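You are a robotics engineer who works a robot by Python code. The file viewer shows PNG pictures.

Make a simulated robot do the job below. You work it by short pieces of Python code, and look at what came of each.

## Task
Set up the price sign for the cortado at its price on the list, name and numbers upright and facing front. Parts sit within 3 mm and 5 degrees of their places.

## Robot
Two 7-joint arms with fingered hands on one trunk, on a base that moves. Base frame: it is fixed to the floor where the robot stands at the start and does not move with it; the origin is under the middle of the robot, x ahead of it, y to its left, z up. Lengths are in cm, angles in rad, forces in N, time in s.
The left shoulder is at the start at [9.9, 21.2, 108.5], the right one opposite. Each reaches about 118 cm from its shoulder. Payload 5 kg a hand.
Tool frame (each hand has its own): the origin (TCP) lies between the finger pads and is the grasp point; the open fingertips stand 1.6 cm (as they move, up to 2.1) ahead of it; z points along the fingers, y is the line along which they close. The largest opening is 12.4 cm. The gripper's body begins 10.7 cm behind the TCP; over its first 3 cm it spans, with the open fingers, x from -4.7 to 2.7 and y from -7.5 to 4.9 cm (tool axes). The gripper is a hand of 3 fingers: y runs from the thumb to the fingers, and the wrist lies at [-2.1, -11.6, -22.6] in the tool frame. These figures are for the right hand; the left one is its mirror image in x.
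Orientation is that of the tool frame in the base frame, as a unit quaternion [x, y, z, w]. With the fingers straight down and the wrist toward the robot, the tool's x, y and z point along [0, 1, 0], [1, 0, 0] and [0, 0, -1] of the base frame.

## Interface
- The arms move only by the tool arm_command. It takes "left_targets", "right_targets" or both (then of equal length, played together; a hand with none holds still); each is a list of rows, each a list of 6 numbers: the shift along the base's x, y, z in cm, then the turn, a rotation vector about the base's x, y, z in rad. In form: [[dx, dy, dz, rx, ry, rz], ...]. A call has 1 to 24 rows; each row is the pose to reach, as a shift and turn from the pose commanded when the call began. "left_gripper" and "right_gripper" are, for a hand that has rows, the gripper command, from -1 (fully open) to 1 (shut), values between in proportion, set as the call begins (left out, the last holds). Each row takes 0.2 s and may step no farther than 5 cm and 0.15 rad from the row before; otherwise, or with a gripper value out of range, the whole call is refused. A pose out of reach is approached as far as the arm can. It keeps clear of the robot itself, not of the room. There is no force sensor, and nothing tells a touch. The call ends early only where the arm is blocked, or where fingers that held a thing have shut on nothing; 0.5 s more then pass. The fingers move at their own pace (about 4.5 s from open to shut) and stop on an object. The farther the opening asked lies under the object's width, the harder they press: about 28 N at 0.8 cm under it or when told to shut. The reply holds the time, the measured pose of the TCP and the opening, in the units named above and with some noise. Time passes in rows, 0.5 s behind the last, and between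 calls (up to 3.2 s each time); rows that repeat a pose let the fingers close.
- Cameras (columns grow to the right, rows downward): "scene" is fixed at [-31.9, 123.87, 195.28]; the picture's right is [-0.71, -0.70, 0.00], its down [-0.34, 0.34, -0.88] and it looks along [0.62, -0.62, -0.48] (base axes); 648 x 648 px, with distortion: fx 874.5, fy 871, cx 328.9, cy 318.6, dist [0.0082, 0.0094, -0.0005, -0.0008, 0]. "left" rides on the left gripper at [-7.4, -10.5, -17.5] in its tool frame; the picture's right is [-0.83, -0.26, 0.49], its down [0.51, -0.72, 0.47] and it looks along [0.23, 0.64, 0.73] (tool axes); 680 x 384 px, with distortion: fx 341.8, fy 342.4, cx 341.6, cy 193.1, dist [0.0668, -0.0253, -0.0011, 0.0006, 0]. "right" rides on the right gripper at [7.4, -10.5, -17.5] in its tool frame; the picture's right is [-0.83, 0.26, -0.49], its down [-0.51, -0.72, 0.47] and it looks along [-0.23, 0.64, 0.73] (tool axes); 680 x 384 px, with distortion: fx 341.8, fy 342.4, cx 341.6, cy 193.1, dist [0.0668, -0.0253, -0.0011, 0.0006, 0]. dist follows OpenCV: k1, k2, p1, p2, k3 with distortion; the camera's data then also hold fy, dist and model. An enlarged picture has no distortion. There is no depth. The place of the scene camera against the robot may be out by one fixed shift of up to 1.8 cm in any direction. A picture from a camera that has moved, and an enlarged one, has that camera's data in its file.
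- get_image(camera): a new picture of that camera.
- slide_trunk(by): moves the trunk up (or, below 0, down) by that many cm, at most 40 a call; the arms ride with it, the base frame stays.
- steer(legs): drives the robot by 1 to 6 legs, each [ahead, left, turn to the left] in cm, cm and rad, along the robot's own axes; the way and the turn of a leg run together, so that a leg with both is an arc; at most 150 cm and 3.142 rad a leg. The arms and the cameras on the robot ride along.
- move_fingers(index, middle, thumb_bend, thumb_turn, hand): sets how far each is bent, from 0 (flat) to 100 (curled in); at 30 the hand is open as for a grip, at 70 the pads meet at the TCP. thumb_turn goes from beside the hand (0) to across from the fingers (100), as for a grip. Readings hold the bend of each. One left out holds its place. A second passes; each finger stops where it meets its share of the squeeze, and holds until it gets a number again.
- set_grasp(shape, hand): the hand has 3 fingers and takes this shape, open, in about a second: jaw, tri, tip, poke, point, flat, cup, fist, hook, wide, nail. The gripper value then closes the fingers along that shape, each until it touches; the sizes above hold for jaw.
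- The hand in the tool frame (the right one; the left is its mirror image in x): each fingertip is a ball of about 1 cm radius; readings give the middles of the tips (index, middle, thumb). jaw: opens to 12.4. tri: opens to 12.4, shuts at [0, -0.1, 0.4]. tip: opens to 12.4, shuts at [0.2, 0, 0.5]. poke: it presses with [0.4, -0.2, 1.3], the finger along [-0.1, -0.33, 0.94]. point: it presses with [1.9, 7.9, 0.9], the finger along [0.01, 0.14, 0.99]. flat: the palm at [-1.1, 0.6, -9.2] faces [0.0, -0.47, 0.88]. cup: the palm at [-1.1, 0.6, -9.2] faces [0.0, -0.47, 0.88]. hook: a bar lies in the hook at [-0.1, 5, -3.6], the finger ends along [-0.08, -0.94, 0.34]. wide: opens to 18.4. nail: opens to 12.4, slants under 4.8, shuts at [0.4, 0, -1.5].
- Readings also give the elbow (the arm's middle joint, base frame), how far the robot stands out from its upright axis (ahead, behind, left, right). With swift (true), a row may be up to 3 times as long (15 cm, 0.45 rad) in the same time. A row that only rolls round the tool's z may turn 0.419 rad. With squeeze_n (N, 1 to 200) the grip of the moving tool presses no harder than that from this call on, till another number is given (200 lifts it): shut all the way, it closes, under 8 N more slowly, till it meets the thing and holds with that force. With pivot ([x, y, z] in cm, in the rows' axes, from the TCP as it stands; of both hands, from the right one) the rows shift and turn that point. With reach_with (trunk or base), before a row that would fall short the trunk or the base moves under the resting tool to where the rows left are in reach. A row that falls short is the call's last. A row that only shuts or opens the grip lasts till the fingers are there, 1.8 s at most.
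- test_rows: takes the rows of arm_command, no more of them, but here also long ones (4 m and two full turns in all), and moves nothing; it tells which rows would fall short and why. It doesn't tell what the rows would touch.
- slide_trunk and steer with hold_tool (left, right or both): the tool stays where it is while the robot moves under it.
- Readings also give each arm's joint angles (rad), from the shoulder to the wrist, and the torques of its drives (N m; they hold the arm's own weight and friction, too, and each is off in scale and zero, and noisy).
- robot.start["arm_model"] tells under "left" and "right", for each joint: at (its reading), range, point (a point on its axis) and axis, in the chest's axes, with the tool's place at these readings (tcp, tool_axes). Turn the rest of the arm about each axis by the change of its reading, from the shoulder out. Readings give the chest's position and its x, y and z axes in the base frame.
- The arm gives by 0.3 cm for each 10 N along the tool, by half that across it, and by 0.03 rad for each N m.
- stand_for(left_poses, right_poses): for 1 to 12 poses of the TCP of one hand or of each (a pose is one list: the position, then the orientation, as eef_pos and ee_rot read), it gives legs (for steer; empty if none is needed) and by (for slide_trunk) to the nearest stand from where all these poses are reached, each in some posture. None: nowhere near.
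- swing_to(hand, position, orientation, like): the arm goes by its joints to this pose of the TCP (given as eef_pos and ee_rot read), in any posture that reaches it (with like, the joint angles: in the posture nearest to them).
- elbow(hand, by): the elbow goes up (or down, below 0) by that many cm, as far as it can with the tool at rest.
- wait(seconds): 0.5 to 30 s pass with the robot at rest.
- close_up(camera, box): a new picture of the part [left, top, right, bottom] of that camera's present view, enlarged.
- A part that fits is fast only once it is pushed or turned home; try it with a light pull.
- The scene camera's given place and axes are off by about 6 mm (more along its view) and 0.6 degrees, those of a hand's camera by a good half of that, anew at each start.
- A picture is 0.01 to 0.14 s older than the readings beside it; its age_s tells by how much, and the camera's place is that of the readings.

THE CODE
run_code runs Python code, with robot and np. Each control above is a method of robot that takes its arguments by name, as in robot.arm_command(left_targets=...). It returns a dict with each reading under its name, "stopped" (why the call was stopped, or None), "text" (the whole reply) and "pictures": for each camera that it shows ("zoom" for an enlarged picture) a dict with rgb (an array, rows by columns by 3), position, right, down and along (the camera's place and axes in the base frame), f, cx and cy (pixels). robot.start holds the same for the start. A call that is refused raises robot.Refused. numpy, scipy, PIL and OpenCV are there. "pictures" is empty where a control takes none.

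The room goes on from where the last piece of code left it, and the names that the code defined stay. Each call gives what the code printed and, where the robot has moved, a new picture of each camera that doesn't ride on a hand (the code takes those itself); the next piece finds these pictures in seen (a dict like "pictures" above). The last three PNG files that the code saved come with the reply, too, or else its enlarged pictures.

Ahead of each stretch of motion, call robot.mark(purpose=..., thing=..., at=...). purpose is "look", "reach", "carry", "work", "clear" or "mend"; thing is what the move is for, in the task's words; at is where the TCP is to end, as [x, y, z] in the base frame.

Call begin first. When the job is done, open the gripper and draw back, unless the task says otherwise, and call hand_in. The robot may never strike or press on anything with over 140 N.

Request:
begin()

```text
The code runs in /workdir/runs/start0.
time_s: 0.0
left_eef_pos: [71.88, 32.26, 117.78]
left_ee_rot: [0.707, 0.707, 0.0, 0.0]
left_gripper_width: 12.36
left_shape: jaw
left_bend: [30.0, 30.0, 30.0, 97.0]
left_fingertips: [[-0.97, 7.18, 0.37], [1.65, 7.04, 0.52], [-0.06, -7.19, 0.19]]
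left_joint angles: [2.018, 0.845, -0.532, 1.857, 1.131, -2.011, 0.632]
left_joint torques: [33.27, 3.67, 10.06, -0.47, -0.56, 1.07, 0.26]
left_elbow: [42.73, 55.58, 105.64]
right_eef_pos: [64.62, -25.3, 122.36]
right_ee_rot: [0.707, 0.707, 0.001, 0.0]
right_gripper_width: 12.39
right_shape: jaw
right_bend: [30.0, 30.0, 30.0, 97.0]
right_fingertips: [[0.87, 7.02, 0.45], [-1.61, 7.21, 0.51], [-0.07, -7.21, 0.23]]
right_joint angles: [2.281, 0.888, -0.768, 1.977, -1.777, 2.011, -2.243]
right_joint torques: [31.64, -1.64, 10.4, -3.98, -0.86, -0.99, 0.02]
right_elbow: [41.8, -56.66, 113.86]
trunk travel left (down, up): [-27.4, 28.9]
robot x, y, heading: [-0.19, 0.11, 0.0]
stands out: [81.4, 29.7, 65.5, 66.4]
chest position: [8.32, -0.03, 109.82]
chest axes: [[0.807, 0.0, -0.5906], [0.0, 1.0, 0.0], [0.5906, 0.0, 0.807]]
at 0 s; pictures: scene
```

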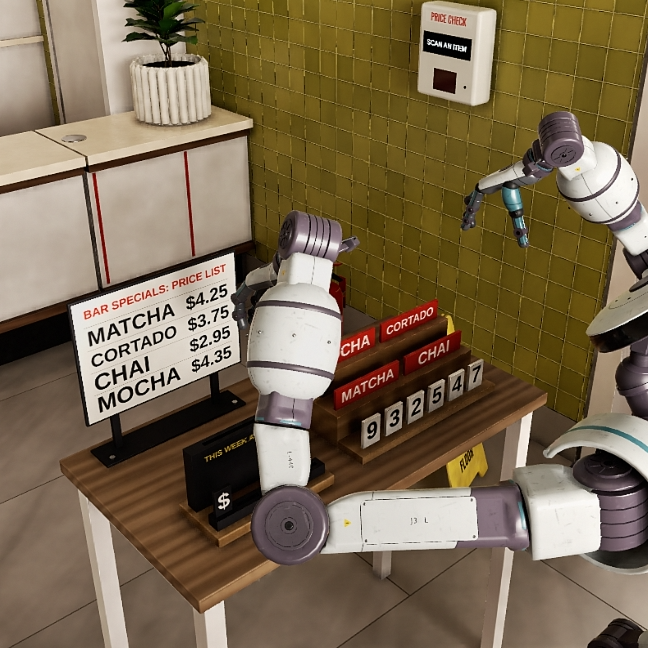

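```python
from PIL import Image
import json
print(robot.start.keys())
print(robot.start["arm_model"])
def save(p,n): Image.fromarray(p['rgb']).save(n)
L=robot.get_image(camera='left'); R=robot.get_image(camera='right')
print(L['text'])
pl=L['pictures']['left']; pr=R['pictures']['right']
print({k:v for k,v in pl.items() if k!='rgb'})
print({k:v for k,v in pr.items() if k!='rgb'})
save(pl,'l0.png'); save(pr,'r0.png')
Z=robot.close_up(camera='scene',box=[50,230,290,470]); save(Z['pictures']['zoom'],'z0.png')
print({k:v for k,v in Z['pictures']['zoom'].items() if k!='rgb'})
```

```text
dict_keys(['stopped', 'text', 'time_s', 'left_eef_pos', 'left_ee_rot', 'left_gripper_width', 'left_shape', 'left_bend', 'left_fingertips', 'left_joint angles', 'left_joint torques', 'left_elbow', 'right_eef_pos', 'right_ee_rot', 'right_gripper_width', 'right_shape', 'right_bend', 'right_fingertips', 'right_joint angles', 'right_joint torques', 'right_elbow', 'trunk travel left (down, up)', 'robot x, y, heading', 'stands out', 'chest position', 'chest axes', 'pictures', 'arm_model'])
{'left': {'at': [2.0169, 0.84544, -0.5332, 1.85633, 1.13028, -2.0101, 0.63163], 'range': [[-1.15192, 2.96706], [-0.40143, 2.56563], [-2.56563, 2.56563], [0.03491, 2.51327], [-2.86234, 2.86234], [-2.00713, 2.00713], [-3.00197, 3.00197]], 'point': [[2.0, 12.79, 0.0], [2.0, 21.17, 0.0], [10.59, 31.91, 4.11], [30.53, 55.76, 17.07], [29.79, 50.45, 30.63], [23.91, 34.4, 55.32], [29.17, 34.4, 53.73]], 'axis': [[0.0, -1.0, 0.0], [-0.4314, 0.0, 0.9021], [-0.5984, -0.7483, -0.2862], [0.8007, -0.5713, -0.1805], [0.1959, 0.5343, -0.8223], [-0.1708, -0.8071, -0.5652], [-0.9573, 0.0001, 0.2892]], 'slides': [False, False, False, False, False, False, False], 'tcp': [46.57, 32.27, 43.96], 'tool_axes': [[0.0001, 1.0, 0.0], [0.807,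 0.0, 0.5905], [0.5905, 0.0, -0.807]]}, 'right': {'at': [2.28184, 0.88872, -0.76812, 1.97659, -1.77727, 2.00992, -2.24205], 'range': [[-1.15192, 2.96706], [-0.40143, 2.56563], [-2.56563, 2.56563], [0.03491, 2.51327], [-2.86234, 2.86234], [-2.00713, 2.00713], [-3.00197, 3.00197]], 'point': [[2.0, -12.8, 0.0], [2.0, -21.17, 0.0], [8.85, -32.32, 5.9], [24.63, -56.74, 22.9], [22.67, -48.66, 34.88], [15.33, -27.37, 54.75], [20.6, -27.37, 53.16]], 'axis': [[0.0, -1.0, 0.0], [0.6526, 0.0, -0.7577], [0.4776, -0.7763, 0.4114], [-0.8765, -0.4533, 0.1621], [-0.2443, 0.7089, 0.6617], [-0.2265, 0.6218, -0.7498], [0.9573, 0.0, -0.2891]], 'slides': [False, False, False, False, False, False, False], 'tcp': [38.0, -25.24, 43.39], 'tool_axes': [[-0.0001, 1.0, -0.0003], [0.807, 0.0003, 0.5905], [0.5905, -0.0002, -0.807]]}}
taken
{'position': array([ 61.32,  24.89, 135.2 ]), 'right': array([-0.2607, -0.8296, -0.4937]), 'down': array([-0.7213,  0.5073, -0.4715]), 'along': array([ 0.6417,  0.2332, -0.7307]), 'f': 341.8, 'cx': 341.6, 'cy': 193.1, 'fy': 342.4, 'dist': array([ 0.0668, -0.0253, -0.0011,  0.0006,  0.    ]), 'model': 'radial', 'age_s': 0.064}
{'position': array([ 54.02, -17.82, 139.76]), 'right': array([ 0.2628, -0.8291,  0.4934]), 'down': array([-0.7208, -0.5086, -0.4707]), 'along': array([ 0.6413, -0.232 , -0.7313]), 'f': 341.8, 'cx': 341.6, 'cy': 193.1, 'fy': 342.4, 'dist': array([ 0.0668, -0.0253, -0.0011,  0.0006,  0.    ]), 'model': 'radial', 'age_s': 0.092}
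{'position': array([-31.9 , 123.87, 195.28]), 'right': array([-0.7112, -0.703 ,  0.    ]), 'down': array([-0.3368,  0.3407, -0.8778]), 'along': array([ 0.617 , -0.6243, -0.4791]), 'f': 2352.4, 'cx': 750.6, 'cy': 239.1, 'age_s': 0.077}
at 0 s; pictures: l0.png, r0.png, z0.png
```

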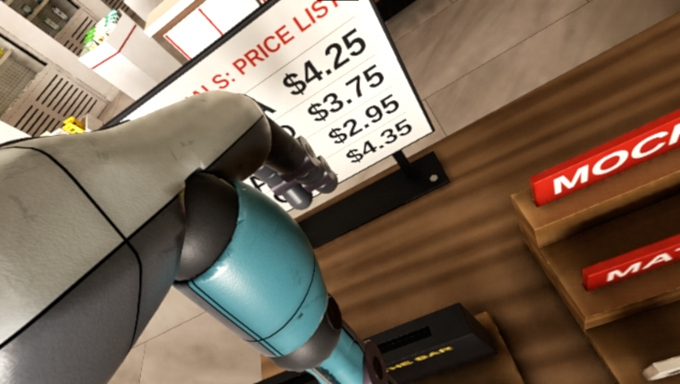

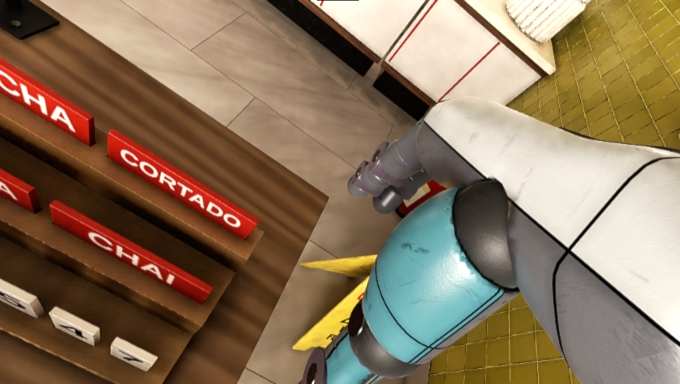

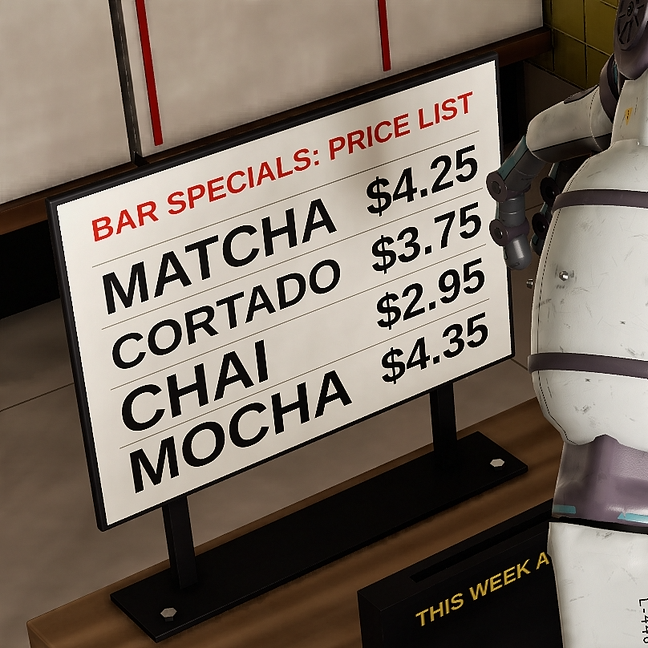

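```python
Z1=robot.close_up(camera='scene',box=[320,290,500,470])['pictures']['zoom']; save(Z1,'z1.png')
Z2=robot.close_up(camera='scene',box=[170,400,340,570])['pictures']['zoom']; save(Z2,'z2.png')
Z3=robot.close_up(camera='left',box=[340,264,553,384])['pictures']['zoom']; save(Z3,'z3.png')
for z in (Z1,Z2,Z3): print({k:v for k,v in z.items() if k!='rgb'}, z['rgb'].shape)
```

```text
{'position': array([-31.9 , 123.87, 195.28]), 'right': array([-0.7112, -0.703 ,  0.    ]), 'down': array([-0.3368,  0.3407, -0.8778]), 'along': array([ 0.617 , -0.6243, -0.4791]), 'f': 3136.5, 'cx': 32.9, 'cy': 102.8, 'age_s': 0.077} (648, 648, 3)
{'position': array([-31.9 , 123.87, 195.28]), 'right': array([-0.7112, -0.703 ,  0.    ]), 'down': array([-0.3368,  0.3407, -0.8778]), 'along': array([ 0.617 , -0.6243, -0.4791]), 'f': 3320.2, 'cx': 604.2, 'cy': -310.2, 'age_s': 0.077} (648, 648, 3)
{'position': array([ 61.32,  24.89, 135.2 ]), 'right': array([-0.2607, -0.8296, -0.4937]), 'down': array([-0.7213,  0.5073, -0.4715]), 'along': array([ 0.6417,  0.2332, -0.7307]), 'f': 1112.5, 'cx': 6.5, 'cy': -225.6, 'age_s': 0.064} (385, 680, 3)
at 0 s; pictures: z1.png, z2.png, z3.png
```

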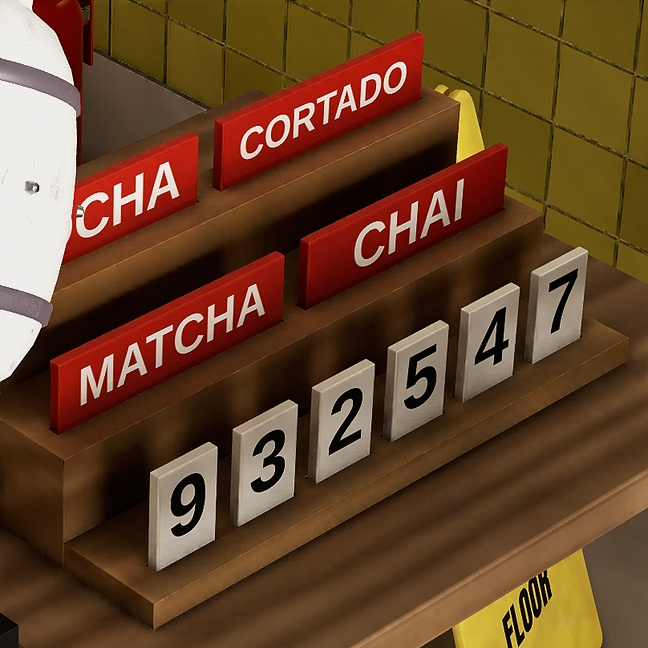

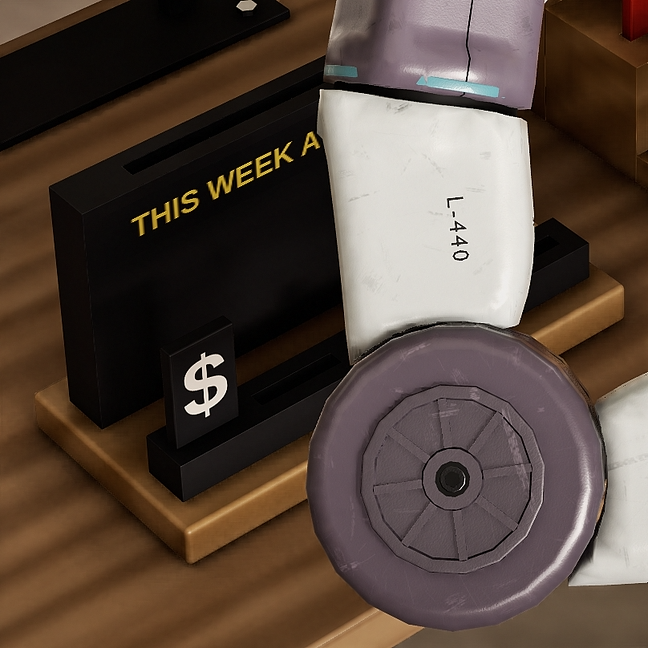

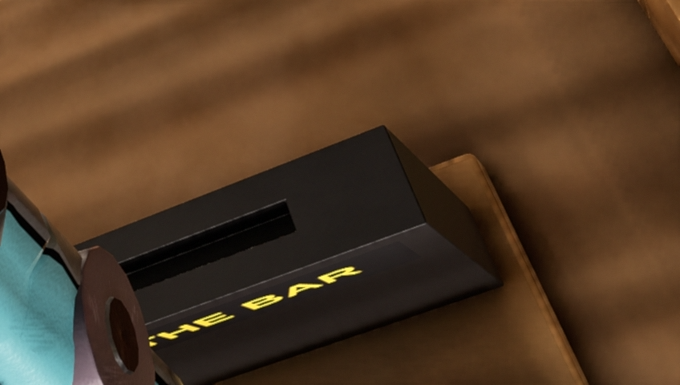

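```python
import cv2
from scipy.spatial.transform import Rotation as Rot
def ray(p,uv):
    u,v=uv
    if 'dist' in p and p['dist'] is not None:
        K=np.array([[p['f'],0,p['cx']],[0,p.get('fy',p['f']),p['cy']],[0,0,1]])
        x,y=cv2.undistortPoints(np.array([[[u,v]]],float),K,np.array(p['dist']))[0,0]
    else:
        x=(u-p['cx'])/p['f']; y=(v-p['cy'])/p.get('fy',p['f'])
    d=x*np.array(p['right'])+y*np.array(p['down'])+np.array(p['along'])
    return np.array(p['position'],float), d/np.linalg.norm(d)
def proj(p,X):
    X=np.atleast_2d(np.array(X,float))-p['position']
    c=np.stack([X@p['right'],X@p['down'],X@p['along']],1)
    K=np.array([[p['f'],0,p['cx']],[0,p.get('fy',p['f']),p['cy']],[0,0,1]])
    d=np.array(p['dist']) if 'dist' in p else np.zeros(5)
    return cv2.projectPoints(c,np.zeros(3),np.zeros(3),K,d)[0][:,0]
def tri(*obs):
    A=np.zeros((3,3));b=np.zeros(3);rs=[]
    for p,uv in obs:
        o,d=ray(p,uv);M=np.eye(3)-np.outer(d,d);A+=M;b+=M@o;rs.append((o,M))
    X=np.linalg.solve(A,b)
    return X.round(2),[round(float(np.linalg.norm(M@(X-o))),2) for o,M in rs]
def atz(p,uv,z):
    o,d=ray(p,uv); return (o+d*(z-o[2])/d[2]).round(2)
def zoom(cam,box,n=None):
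    z=robot.close_up(camera=cam,box=[int(b) for b in box])['pictures']['zoom']
    if n: save(z,n)
    return z
R1=zoom('right',[0,260,220,384],'a.png')
R2=zoom('right',[80,115,300,250],'b.png')
L1=zoom('left',[460,260,680,384],'c.png')
ps=robot.start['pictures']['scene']
```

```text
at 0 s; pictures: a.png, b.png, c.png
```

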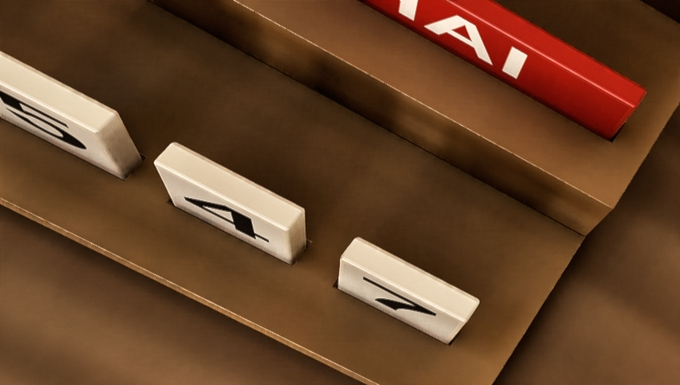

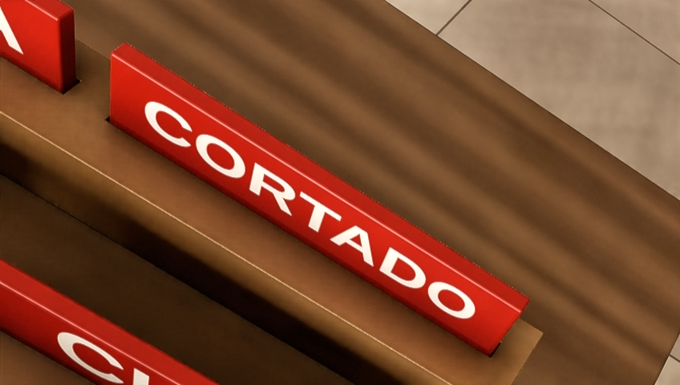

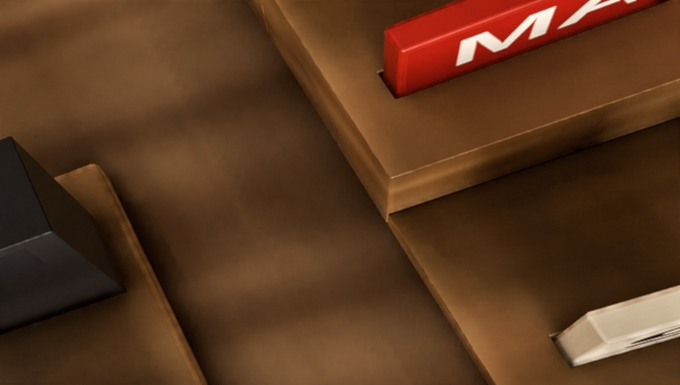

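```python
print('CORT TL front',tri((Z1,(221,124)),(R2,(111,53))))
print('CORT TR front',tri((Z1,(424,35)),(R2,(521,312))))
print('CORT BL front',tri((Z1,(220,191)),(R2,(110,121))))
print('CORT BR front',tri((Z1,(420,99)),(R2,(490,356))))
print('7 TL',tri((Z1,(539,276)),(R1,(341,259))))
print('7 TR',tri((Z1,(588,251)),(R1,(466,321))))
print('7 BL',tri((Z1,(533,364)),(R1,(338,288))))
print('7 BR',tri((Z1,(581,338)),(R1,(449,344))))
print('4 TL',tri((Z1,(469,313)),(R1,(155,164))))
print('4 TR',tri((Z1,(520,287)),(R1,(290,231))))
print('5 TR',tri((Z1,(449,324)),(R1,(97,134))))
print('5 BR',tri((Z1,(443,414)),(R1,(123,178))))
print('9 TL',tri((Z1,(158,478)),(L1,(606,342))))
print('9 BL',tri((Z1,(157,571)),(L1,(573,365))))
print('MAT TL',tri((Z1,(57,363)),(L1,(401,52))))
print('MAT BL',tri((Z1,(58,434)),(L1,(397,97))))
print('step2 corner',tri((Z1,(64,459)),(L1,(391,178))))
print('step2 corner bottom',tri((Z1,(64,543)),(L1,(389,215))))
print('step2 corner R',tri((Z1,(545,214)),(R1,(612,208))))
```

```text
CORT TL front (array([ 76.53,  -2.34, 103.  ]), [0.29, 0.29])
CORT TR front (array([ 75.44, -20.74, 102.71]), [0.31, 0.31])
CORT BL front (array([76.45, -2.38, 98.33]), [0.28, 0.28])
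CORT BR front (array([ 75.39, -20.81,  98.02]), [0.36, 0.36])
7 TL (array([ 60.33, -14.2 ,  94.07]), [0.55, 0.55])
7 TR (array([ 60.03, -18.8 ,  94.04]), [0.52, 0.52])
7 BL (array([ 60.23, -14.25,  87.69]), [0.54, 0.54])
7 BR (array([ 59.91, -18.85,  87.67]), [0.54, 0.54])
4 TL (array([60.75, -7.73, 94.1 ]), [0.52, 0.52])
4 TR (array([ 60.46, -12.37,  94.04]), [0.5, 0.5])
5 TR (array([60.84, -5.83, 94.16]), [0.47, 0.47])
5 BR (array([60.79, -5.85, 87.73]), [0.48, 0.48])
9 TL (array([62.8 , 17.84, 94.23]), [0.28, 0.28])
9 BL (array([62.73, 17.88, 87.92]), [0.24, 0.24])
MAT TL (array([70.47, 17.98, 98.26]), [0.27, 0.27])
MAT BL (array([70.44, 17.98, 93.47]), [0.22, 0.22])
step2 corner (array([68.4 , 19.61, 93.58]), [0.21, 0.21])
step2 corner bottom (array([68.33, 19.65, 87.83]), [0.2, 0.2])
step2 corner R (array([ 65.31, -21.47,  93.36]), [0.46, 0.46])
at 0 s; pictures: none, as the robot has not moved
```

```python
def gam(p,n,g=0.5,s=1):
    im=(255*(p['rgb']/255.)**g).astype(np.uint8)
    if s!=1: im=cv2.resize(im,None,fx=s,fy=s,interpolation=cv2.INTER_CUBIC)
    Image.fromarray(im).save(n)
S1=zoom('scene',[172,445,280,553]); gam(S1,'a.png')
S2=zoom('scene',[172,395,280,503]); gam(S2,'b.png')
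S3=zoom('scene',[280,400,388,508]); gam(S3,'c.png')
```

```text
at 0 s; pictures: a.png, b.png, c.png
```

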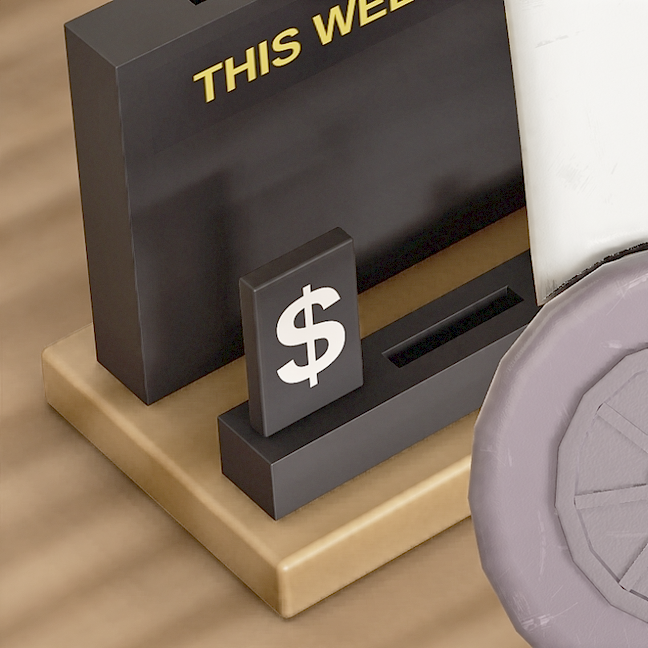

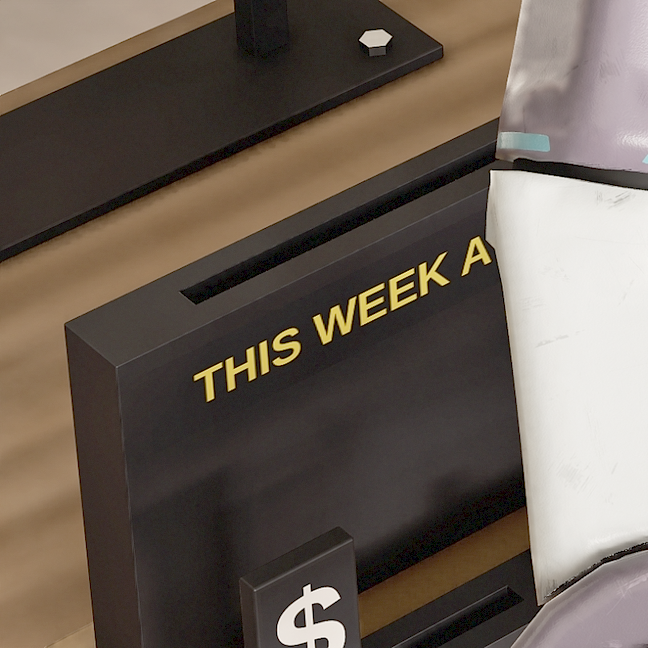

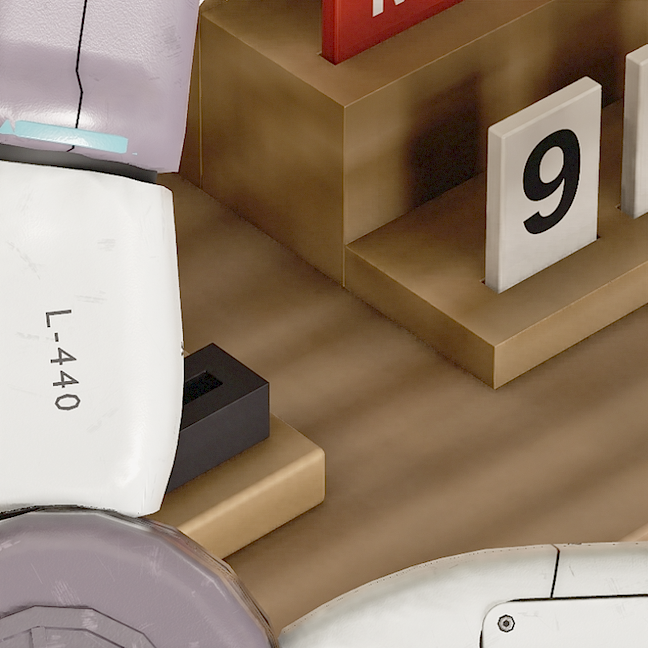

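```python
S4=zoom('scene',[380,345,488,453]); gam(S4,'a.png',0.7)
S5=zoom('scene',[365,280,473,388]); gam(S5,'b.png',0.7)
S6=zoom('scene',[440,160,548,268]); gam(S6,'c.png',0.7)
st=robot.start
def T_of(r,h):
    return np.array(r[h+'_eef_pos'],float), Rot.from_quat(r[h+'_ee_rot']).as_matrix()
p,Rm=T_of(st,'right')
print(proj(S6,p+np.array(st['right_fingertips'])@Rm.T))
p,Rm=T_of(st,'left')
print(proj(Z['pictures']['zoom'],p+np.array(st['left_fingertips'])@Rm.T))
print(proj(pl,p+np.array(st['left_fingertips'])@Rm.T))
```

```text
[[172.09629102 378.35151736]
 [208.28551232 360.2862232 ]
 [517.55802295 475.07973488]]
[[551.68477257 231.05986815]
 [524.34481283 246.5444683 ]
 [685.68744503 306.79186364]]
[[326.38756233 177.72852203]
 [300.12007247 197.4858244 ]
 [378.10001196 392.64027456]]
at 0 s; pictures: a.png, b.png, c.png
```

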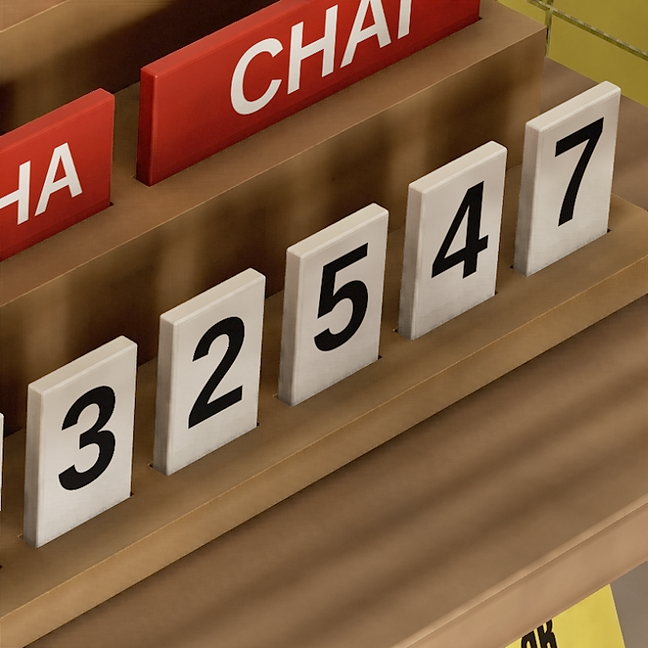

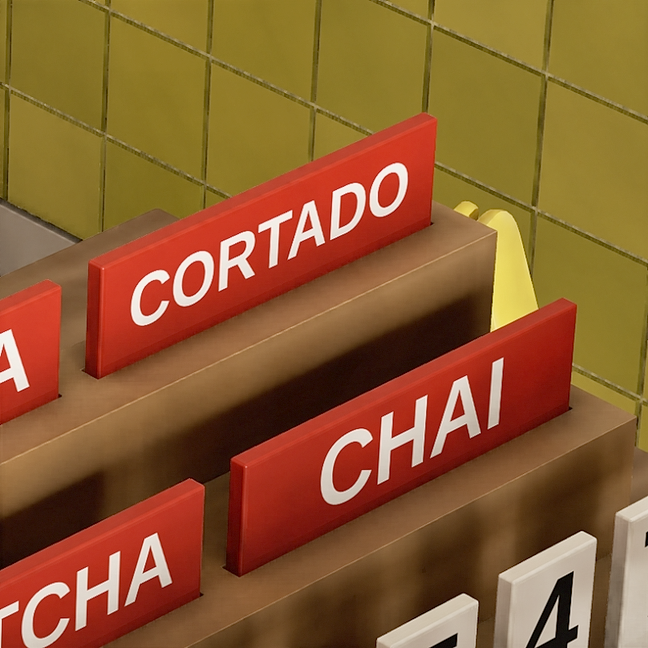

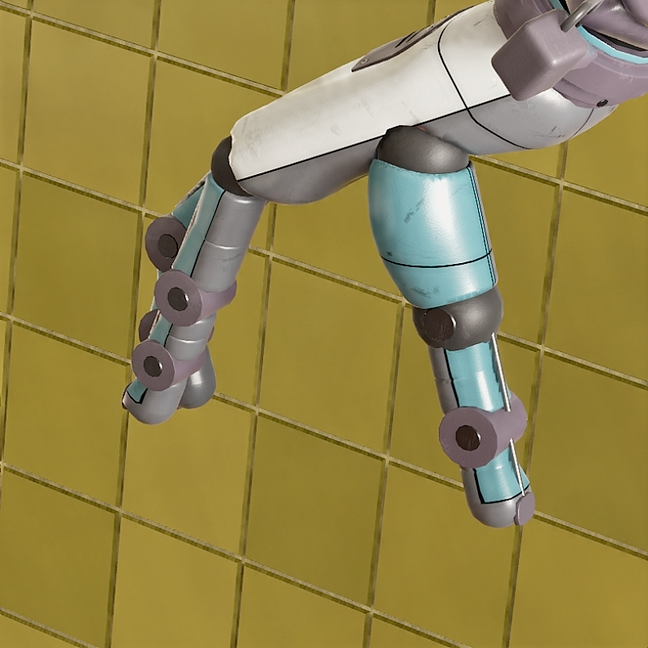

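```python
from scipy.optimize import least_squares
PAR={}
def par(n,v,s): PAR[n]=(v,s)
for c,(sp,sr) in {'scene':(1.0,0.008),'left':(0.3,0.005),'right':(0.3,0.005)}.items():
    for i in range(3): par(f'{c}p{i}',0,sp); par(f'{c}r{i}',0,sr)
def corr(p,cam,P):
    A=np.array([p['right'],p['down'],p['along']]).T
    U,_,Vt=np.linalg.svd(A);A=U@Vt
    q=dict(p); q['position']=p['position']+A@np.array([P[f'{cam}p{i}'] for i in range(3)])
    B=A@Rot.from_rotvec([P[f'{cam}r{i}'] for i in range(3)]).as_matrix()
    q['right'],q['down'],q['along']=B.T
    return q
for n,v in dict(rx=62,ry=-0.5,zt=85.5,z1=87.7,z2=93.4,z3=98.2,zd=94.1,hn=4.7,dw=4.6,th=1.2,pit=6.4,nw=18.4,nb=10.2,a2=7.7,a3=15.5,s1=-5,s2=4.8,s3=12.6,rw=20.5,
    sx=66,sy=42,zb=87.5,zr=90,zs=101,bw=12,bt=2,sl=9.4,sw=.75,ra=-8,rt=1.7,rl=14,d1=5,dl=2.5,d3=-10,pw=15,pf=-11.5,pb=4).items(): par(n,v,10)
par('ryaw',-.065,.2);par('syaw',0,.2)
def RK(P,a,b,z):
    c,s=np.cos(P['ryaw']),np.sin(P['ryaw']); return np.array([P['rx']+c*a-s*b,P['ry']+s*a+c*b,z])
def SG(P,a,b,z):
    c,s=np.cos(P['syaw']),np.sin(P['syaw']); return np.array([P['sx']+c*a-s*b,P['sy']+s*a+c*b,z])
OBS=[]
def ob(p,cam,uv,expr,s=2.0): OBS.append((p,cam,np.array(uv,float),compile(expr,'e','eval') if isinstance(expr,str) else expr,s,str(expr)))
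def ev(e,P):
    if isinstance(e,np.ndarray): return e
    return eval(e,{'R':lambda a,b,z:RK(P,a,b,z),'S':lambda a,b,z:SG(P,a,b,z),'np':np},P)
def solve(show=2.5):
    global P
    names=list(PAR); x0=np.array([PAR[n][0] for n in names],float); sg=np.array([PAR[n][1] for n in names])
    def f(x):
        P=dict(zip(names,x)); cache={}; r=[]
        for p,cam,uv,e,s,_ in OBS:
            if id(p) not in cache: cache[id(p)]=corr(p,cam,P)
            r+=list((proj(cache[id(p)],ev(e,P))[0]-uv)/s)
        return np.r_[r,(x-x0)/sg]
    res=least_squares(f,x0,x_scale=sg,loss='soft_l1',f_scale=2)
    P=dict(zip(names,res.x)); C=np.linalg.inv(res.jac.T@res.jac)
    print(', '.join(f'{n}={v:.3f}±{s:.3f}' for n,v,s in zip(names,res.x,np.sqrt(np.diag(C)))))
    for i,o in enumerate(OBS):
        r=res.fun[2*i:2*i+2]
        if np.abs(r).max()>show: print('  res',o[1],o[2],o[5],(r*o[4]).round(1))
    print('rms',np.sqrt(np.mean(res.fun[:2*len(OBS)]**2)))
# fingertips
p,Rm=T_of(st,'right'); ft=p+np.array(st['right_fingertips'])@Rm.T
for X,uv in zip(ft,[(152,399),(189,381),(495,498)]): ob(S6,'scene',uv,X,3)
p,Rm=T_of(st,'left'); ft=p+np.array(st['left_fingertips'])@Rm.T
Z0=Z['pictures']['zoom']; ob(Z0,'scene',(518,256),ft[1],2.5)
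# digits: index k: 9:2.5, 3:1.5, 2:.5, 5:-.5, 4:-1.5, 7:-2.5
def dg(k,lr,z,fb=-1): return f'R({fb}*th/2,{k}*pit+{lr}*dw/2,{z})'
for k,pts in {1.5:[(39,394),(137,344),(36,548),(130,496)],.5:[(173,325),(266,275),(167,476),(257,427)],-.5:[(300,257),(389,211),(291,406),(378,359)],-1.5:[(422,191),(507,148),(411,340),(495,293)],-2.5:[(539,131),(621,88),(527,277),(608,232)]}.items():
    for uv,(lr,z) in zip(pts,[(1,'zd'),(-1,'zd'),(1,'z1'),(-1,'z1')]): ob(S4,'scene',uv,dg(k,lr,z))
for uv,(lr,z) in zip([(501,137),(602,84),(498,293),(597,238)],[(1,'zd'),(-1,'zd'),(1,'z1'),(-1,'z1')]): ob(S3,'scene',uv,dg(2.5,lr,z))
ob(S3,'scene',(487,127),dg(2.5,1,'zd',1)); ob(S3,'scene',(587,75),dg(2.5,-1,'zd',1))
for uv,e in [((495,347),'R(s1,rw,z1)'),((495,389),'R(s1,rw,zt)'),((345,107),'R(s2,rw,z2)'),((345,246),'R(s2,rw,z1)'),((345,287),'R(s2,rw,zt)'),((201,187),'R(s3,rw,zt)'),((335,65),'R(a2-th/2,nb+nw/2,z2)'),
  ((212,342),'S(ra+rt,-rl,zr)'),((269,382),'S(ra-rt,-rl,zr)'),((270,436),'S(ra-rt,-rl,zb)'),((206,370),'S(ra+sw,d3-dl,zr)'),((224,383),'S(ra-sw,d3-dl,zr)')]: ob(S3,'scene',uv,e)
for uv,e in [((102,268),'R(a3-th/2,-nb+nw/2,z3+hn)'),((437,119),'R(a3-th/2,-nb-nw/2,z3+hn)'),((99,379),'R(a3-th/2,-nb+nw/2,z3)'),((431,224),'R(a3-th/2,-nb-nw/2,z3)'),((88,261),'R(a3+th/2,-nb+nw/2,z3+hn)'),
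  ((244,466),'R(a2-th/2,-nb+nw/2,z2+hn)'),((577,304),'R(a2-th/2,-nb-nw/2,z2+hn)'),((240,577),'R(a2-th/2,-nb+nw/2,z2)'),((569,409),'R(a2-th/2,-nb-nw/2,z2)'),((497,232),'R(s3,-rw,z3)'),((637,417),'R(s2,-rw,z2)')]: ob(S5,'scene',uv,e)
for uv,e in [((64,22),'S(bt,bw,zs)'),((116,66),'S(-bt,bw,zs)'),((148,406),'S(-bt,bw,zb)'),((97,361),'S(bt,bw,zb)'),((218,415),'S(ra+rt,rl,zr)'),((272,463),'S(ra-rt,rl,zr)'),((276,521),'S(ra-rt,rl,zb)'),((222,473),'S(ra+rt,rl,zb)'),
  ((381,353),'S(ra+sw,d1+dl,zr)'),((399,368),'S(ra-sw,d1+dl,zr)'),((507,285),'S(ra+sw,d1-dl,zr)'),((525,299),'S(ra-sw,d1-dl,zr)')]: ob(S1,'scene',uv,e)
ob(S1,'scene',(286,622),'S(pf,pw,zt)',4);ob(S1,'scene',(284,566),'S(pf,pw,zb)',4);ob(S3,'scene',(327,449),'S(pf,-pw,zb)',4);ob(S3,'scene',(327,501),'S(pf,-pw,zt)',4)
ob(S2,'scene',(179,291),'S(sw,sl,zs)');ob(S2,'scene',(196,305),'S(-sw,sl,zs)')
for uv,e in [((385,125),'S(bt,-bw,zs)'),((426,222),'S(-bt,-bw,zs)'),((503,285),'S(-bt,-bw,zb)'),((286,198),'S(sw,-sl,zs)'),((296,231),'S(-sw,-sl,zs)')]: ob(Z3,'left',uv,e)
for uv,e in [((606,342),dg(2.5,1,'zd')),((587,313),dg(2.5,1,'zd',1)),((573,365),dg(2.5,1,'z1')),((401,52),'R(a2-th/2,nb+nw/2,z2+hn)'),((385,29),'R(a2+th/2,nb+nw/2,z2+hn)'),((397,97),'R(a2-th/2,nb+nw/2,z2)'),((391,178),'R(s2,rw,z2)'),((389,215),'R(s2,rw,z1)')]: ob(L1,'left',uv,e)
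for uv,e in [((340,259),dg(-2.5,1,'zd')),((466,321),dg(-2.5,-1,'zd')),((357,236),dg(-2.5,1,'zd',1)),((481,299),dg(-2.5,-1,'zd',1)),((338,288),dg(-2.5,1,'z1')),((449,344),dg(-2.5,-1,'z1')),
  ((154,163),dg(-1.5,1,'zd')),((289,231),dg(-1.5,-1,'zd')),((173,141),dg(-1.5,1,'zd',1)),((305,209),dg(-1.5,-1,'zd',1)),((291,264),dg(-1.5,-1,'z1')),((97,134),dg(-.5,-1,'zd')),((117,111),dg(-.5,-1,'zd',1)),((123,178),dg(-.5,-1,'z1')),
  ((612,208),'R(s2,-rw,z2)'),((585,236),'R(s2,-rw,z1)'),((611,139),'R(a2-th/2,-nb-nw/2,z2)'),((648,91),'R(a2+th/2,-nb-nw/2,z2+hn)')]: ob(R1,'right',uv,e)
for uv,e in [((111,53),'R(a3-th/2,-nb+nw/2,z3+hn)'),((126,42),'R(a3+th/2,-nb+nw/2,z3+hn)'),((521,312),'R(a3-th/2,-nb-nw/2,z3+hn)'),((530,298),'R(a3+th/2,-nb-nw/2,z3+hn)'),((110,121),'R(a3-th/2,-nb+nw/2,z3)'),((490,356),'R(a3-th/2,-nb-nw/2,z3)')]: ob(R2,'right',uv,e)
solve(1.5)
```

```text
scenep0=0.547±0.552, scener0=0.002±0.003, scenep1=-0.280±0.461, scener1=0.000±0.003, scenep2=-0.788±0.561, scener2=0.001±0.002, leftp0=-0.021±0.185, leftr0=-0.000±0.004, leftp1=0.030±0.183, leftr1=0.002±0.003, leftp2=0.034±0.189, leftr2=-0.001±0.003, rightp0=-0.065±0.196, rightr0=0.006±0.004, rightp1=-0.156±0.174, rightr1=0.002±0.003, rightp2=0.118±0.200, rightr2=0.005±0.003, rx=61.587±0.161, ry=-0.575±0.196, zt=86.949±0.237, z1=88.627±0.224, z2=94.378±0.210, z3=99.374±0.198, zd=95.012±0.203, hn=4.628±0.050, dw=4.590±0.031, th=0.745±0.022, pit=6.412±0.025, nw=17.998±0.078, nb=10.031±0.046, a2=7.496±0.043, a3=15.034±0.071, s1=-2.518±0.067, s2=5.007±0.038, s3=12.579±0.089, rw=20.496±0.079, sx=71.139±0.219, sy=40.946±0.179, zb=89.124±0.229, zr=91.338±0.220, zs=101.957±0.198, bw=12.501±0.060, bt=1.370±0.027, sl=9.070±0.064, sw=0.454±0.023, ra=-6.734±0.067, rt=1.395±0.031, rl=12.492±0.053, d1=4.829±0.046, dl=2.377±0.034, d3=-9.009±0.077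, pw=13.465±0.084, pf=-9.822±0.102, pb=4.000±10.000, ryaw=-0.071±0.003, syaw=-0.071±0.003
  res scene [ 39. 394.] R(-1*th/2,1.5*pit+1*dw/2,zd) [ 3.1 -0.2]
rms 0.3445998469917381
at 0 s; pictures: none, as the robot has not moved
```

```python
p,Rm=T_of(st,'right'); q=corr(S6,'scene',P)
def at_toolx(q,uv,x):
    o,d=ray(q,uv); o=Rm.T@(o-p); d=Rm.T@d; return (o+d*(x-o[0])/d[0]).round(2)
for n,uv,x in [('mcp',(232,165),1.6),('pip',(178,298),2.4),('dip',(153,365),2.0),('tip',(152,399),.87),('mpip',(166,241),-0.5),('mdip',(159,328),-0.7),('mtip',(189,381),-1.6),('thmcp',(440,327),1.3),('thip',(467,438),1.3),('thtip',(495,498),0)]: print(n,at_toolx(q,uv,x))
R0=Rot.from_quat([2**-.5,2**-.5,0,0]); Rg=Rot.from_rotvec([0,0,P['ryaw']])*R0
p0=np.array(st['left_eef_pos'])
def row(X): return list(np.array(X)-p0)+[0,0,P['ryaw']]
pts=[RK(P,0,1.5*6.41,100),RK(P,0,1.5*6.41,93.5),RK(P,0,1.5*6.41,104),SG(P,-6.73,4.8,104),SG(P,-6.73,4.8,96),RK(P,0,-2.5*6.41,104),RK(P,0,-2.5*6.41,93.5),RK(P,0,-2.5*6.41,104),RK(P,15,-10,108),RK(P,15,-10,102.5),SG(P,0,0,110),SG(P,0,0,105)]
print(np.round(pts,1))
print(robot.test_rows(left_targets=[row(x) for x in pts])['text'])
p0=np.array(st['right_eef_pos'])
print(robot.test_rows(right_targets=[row(x) for x in pts[5:]])['text'])
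```

```text
mcp [ 1.6   3.92 -9.62]
pip [ 2.4   5.19 -4.47]
dip [ 2.    6.32 -1.45]
tip [0.87 7.03 0.42]
mpip [-0.5   7.94 -5.13]
mdip [-0.7   8.08 -1.64]
mtip [-1.6   7.18  0.47]
thmcp [ 1.3  -5.08 -5.92]
thip [ 1.3  -6.64 -2.23]
thtip [ 0.   -7.24  0.27]
[[ 62.3   9.  100. ]
 [ 62.3   9.   93.5]
 [ 62.3   9.  104. ]
 [ 64.8  46.2 104. ]
 [ 64.8  46.2  96. ]
 [ 60.5 -16.6 104. ]
 [ 60.5 -16.6  93.5]
 [ 60.5 -16.6 104. ]
 [ 75.8 -11.6 108. ]
 [ 75.8 -11.6 102.5]
 [ 71.1  40.9 110. ]
 [ 71.1  40.9 105. ]]
every row is in reach
left fingertips at the last pose, as now bent (base frame): [[78.1, 39.6, 104.5], [78.3, 42.1, 104.4], [63.9, 41.5, 104.7]]
right hand would fall short: row 6, 7 (row 6: the arm would meet the other arm; short by 14.7 cm and 0.0 rad; the last pose is in reach with the trunk moved by 10.0 cm; with reach_with the robot looks for a place from which the rows are in reach)
right fingertips at the last pose, as now bent (base frame): [[78.2, 41.4, 104.5], [78.2, 38.9, 104.4], [63.9, 41.5, 104.7]]
at 0 s; pictures: scene
```

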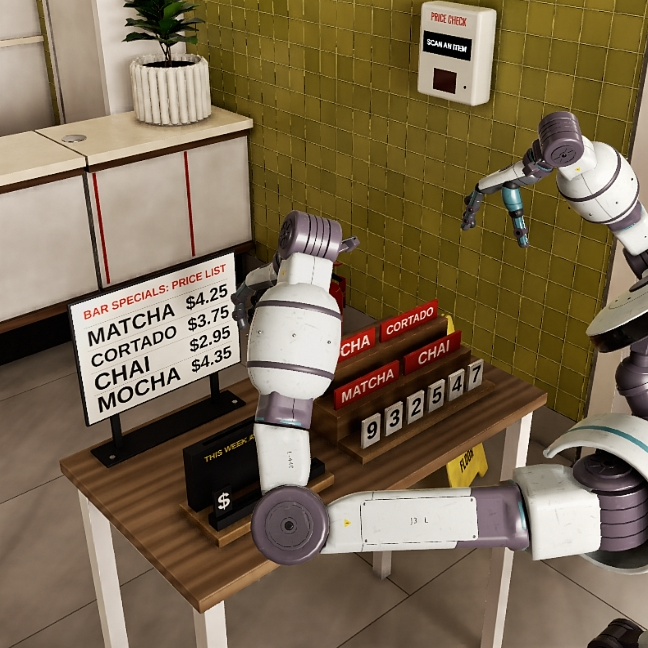

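```python
from scipy.special import comb
CMD={'p':np.array(st['left_eef_pos'],float),'R':Rot.from_quat(st['left_ee_rot'])}
def brief(r):
    print('stopped',r['stopped'],'t',r['time_s'],'pos',r['left_eef_pos'],'rotvec',(Rot.from_quat(r['left_ee_rot'])*R0.inv()).as_rotvec().round(4),'w',r['left_gripper_width'])
    print('  cmd',CMD['p'].round(2),(CMD['R']*R0.inv()).as_rotvec().round(4),'tips',r['left_fingertips'],'bend',r['left_bend'])
    print('  q',r['left_joint angles'],'tau',r['left_joint torques'],'elbow',r['left_elbow'],'chest',r['chest position'])
def bez(ctrl,s):
    n=len(ctrl)-1; return sum(comb(n,i)*(1-s)**(n-i)*s**i*np.array(c,float) for i,c in enumerate(ctrl))
def send(ps,Rs,**kw):
    global last
    rows=[[float(v) for v in list(p-CMD['p'])+list((R*CMD['R'].inv()).as_rotvec())] for p,R in zip(ps,Rs)]
    r=robot.arm_command(left_targets=rows,**kw)
    CMD['p']=np.array(ps[-1],float);CMD['R']=Rs[-1]; last=r; brief(r)
    if r['stopped']: print(r['text'])
    return r
def go(ctrl,R=None,n=10,**kw):
    ctrl=[CMD['p']]+list(ctrl); R=CMD['R'] if R is None else R
    dr=(R*CMD['R'].inv()).as_rotvec(); ss=[(1-np.cos(np.pi*(i+1)/n))/2 for i in range(n)]
    return send([bez(ctrl,s) for s in ss],[Rot.from_rotvec(dr*s)*CMD['R'] for s in ss],**kw)
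def gw(w): return 1-2*w/12.4
tgt=RK(P,0,1.5*P['pit']+0.2,98.5)
robot.mark(purpose='reach',thing='number 3',at=[float(v) for v in RK(P,0,1.5*P['pit']+0.2,94.2)])
r=robot.set_grasp(shape='tip',hand='left'); brief(r)
r=go([tgt+[0,0,9],tgt],Rg,n=17,left_gripper=gw(3.0))
print(r['pictures'].keys())
H1=robot.get_image(camera='left')['pictures']['left']; gam(H1,'a.png',0.7,2)
S7=zoom('scene',[215,400,335,520]); gam(S7,'b.png',0.5)
HR=robot.get_image(camera='right')['pictures']['right']; gam(HR,'c.png',0.7)
```

```text
stopped None t 0.9 pos [71.87, 32.26, 117.78] rotvec [0. 0. 0.] w 11.92
  cmd [ 71.88  32.26 117.78] [0. 0. 0.] tips [[-0.02, 6.73, 0.4], [1.25, -0.39, -5.11], [-0.06, -7.19, 0.19]] bend [32.0, 90.0, 30.0, 97.0]
  q [2.018, 0.845, -0.532, 1.857, 1.131, -2.011, 0.632] tau [32.68, 4.23, 11.44, 0.22, -0.65, 1.03, 0.09] elbow [42.73, 55.58, 105.64] chest [8.32, -0.03, 109.82]
stopped None t 4.7 pos [62.17, 9.11, 98.43] rotvec [ 0.0028  0.0028 -0.0679] w 3.03
  cmd [62.28  9.22 98.5 ] [ 0.      0.     -0.0706] tips [[-0.18, 2.5, 0.44], [1.29, -0.41, -5.6], [-0.01, -2.53, 0.22]] bend [60.0, 93.0, 61.0, 100.0]
  q [2.084, 0.801, -1.107, 2.313, 1.119, -1.773, 1.278] tau [30.53, 0.03, 13.37, -2.44, -1.33, 0.44, 0.19] elbow [45.61, 53.58, 106.02] chest [8.33, -0.02, 109.77]
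dict_keys([])
at 5 s; pictures: scene, a.png, b.png, c.png
```

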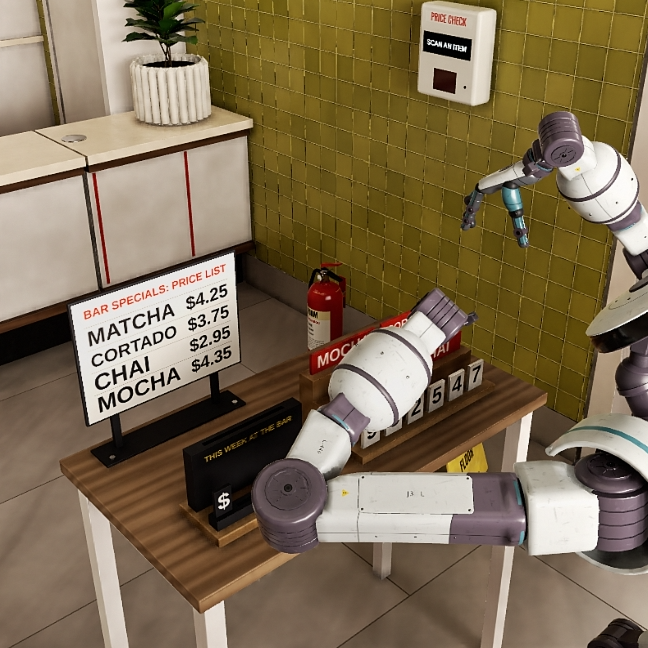

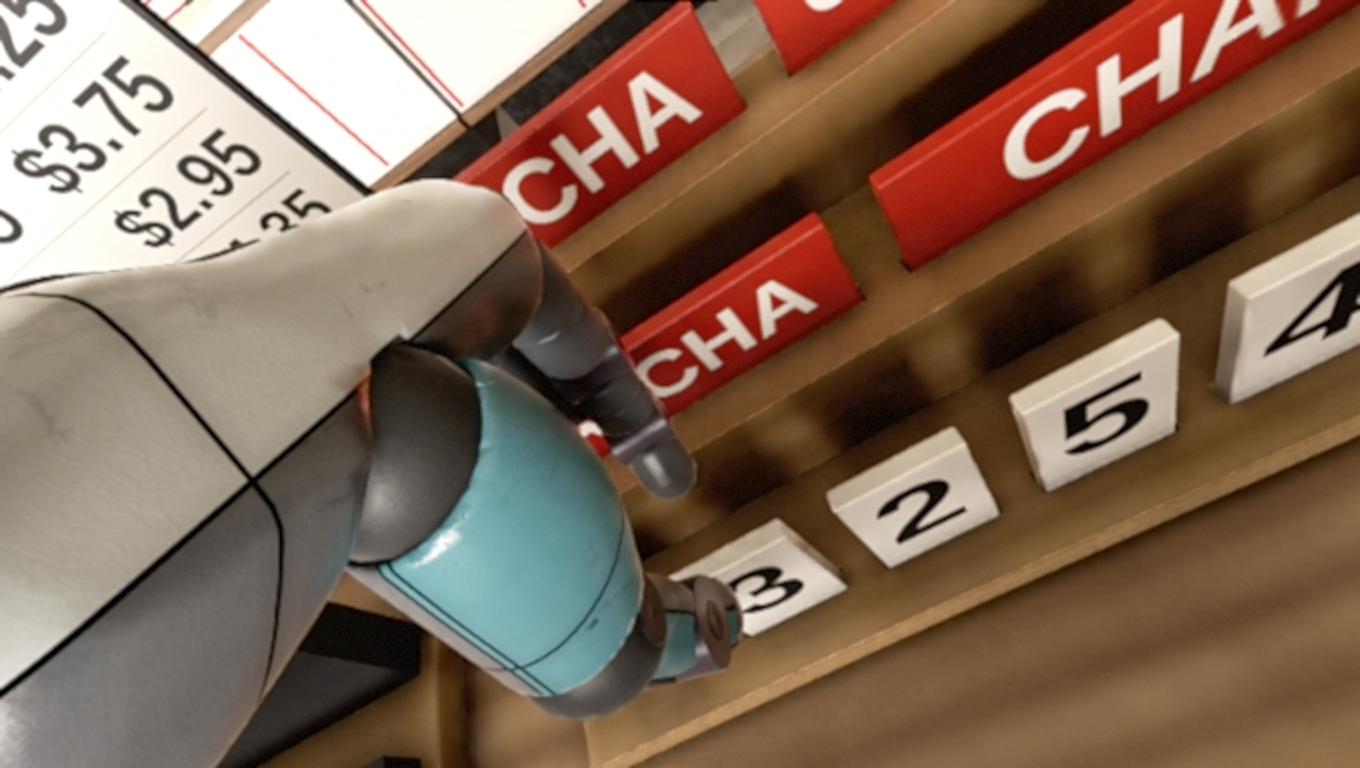

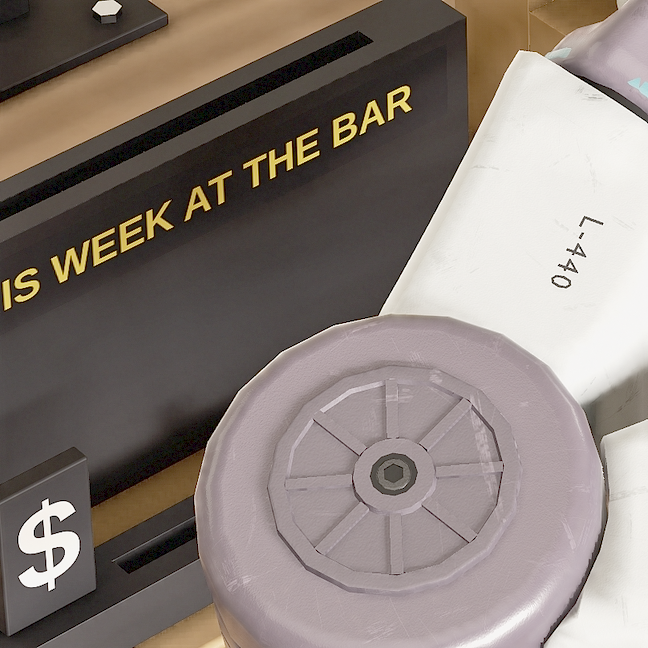

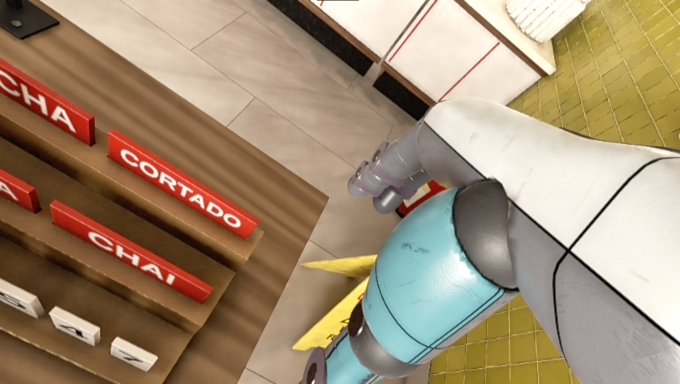

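```python
def cz(cam,X,w,n=None,g=0.7,s=2):
    full=robot.get_image(camera=cam)['pictures'][cam]
    u,v=proj(corr(full,cam,P),X)[0]; H,W=full['rgb'].shape[:2]; h=round(w*H/W)
    l=int(np.clip(u-w/2,0,W-w)); t=int(np.clip(v-h/2,0,H-h))
    z=zoom(cam,[l,t,l+w,t+h])
    if n: gam(z,n,g,s)
    return z
A1=zoom('left',[330,205,530,318]); gam(A1,'a.png',0.8,2)
A2=zoom('left',[480,135,680,248]); gam(A2,'b.png',0.8,2)
A3=zoom('left',[290,0,540,141]); gam(A3,'c.png',0.8,2)
for z in (H1,A1,A2,A3): print({k:v for k,v in z.items() if k!='rgb'})
```

```text
{'position': array([ 51.28,   2.44, 115.95]), 'right': array([-0.3197, -0.8093, -0.4928]), 'down': array([-0.6871,  0.5561, -0.4676]), 'along': array([ 0.6525,  0.189 , -0.7338]), 'f': 341.8, 'cx': 341.6, 'cy': 193.1, 'fy': 342.4, 'dist': array([ 0.0668, -0.0253, -0.0011,  0.0006,  0.    ]), 'model': 'radial', 'age_s': 0.077}
{'position': array([ 51.28,   2.44, 115.95]), 'right': array([-0.3197, -0.8093, -0.4928]), 'down': array([-0.6871,  0.5561, -0.4676]), 'along': array([ 0.6525,  0.189 , -0.7338]), 'f': 1175.1, 'cx': 41.8, 'cy': -40.7, 'age_s': 0.077}
{'position': array([ 51.28,   2.44, 115.95]), 'right': array([-0.3197, -0.8093, -0.4928]), 'down': array([-0.6871,  0.5561, -0.4676]), 'along': array([ 0.6525,  0.189 , -0.7338]), 'f': 1180.1, 'cx': -456.9, 'cy': 197.5, 'age_s': 0.077}
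{'position': array([ 51.28,   2.44, 115.95]), 'right': array([-0.3197, -0.8093, -0.4928]), 'down': array([-0.6871,  0.5561, -0.4676]), 'along': array([ 0.6525,  0.189 , -0.7338]), 'f': 946.1, 'cx': 142.2, 'cy': 523.0, 'age_s': 0.077}
at 5 s; pictures: a.png, b.png, c.png
```

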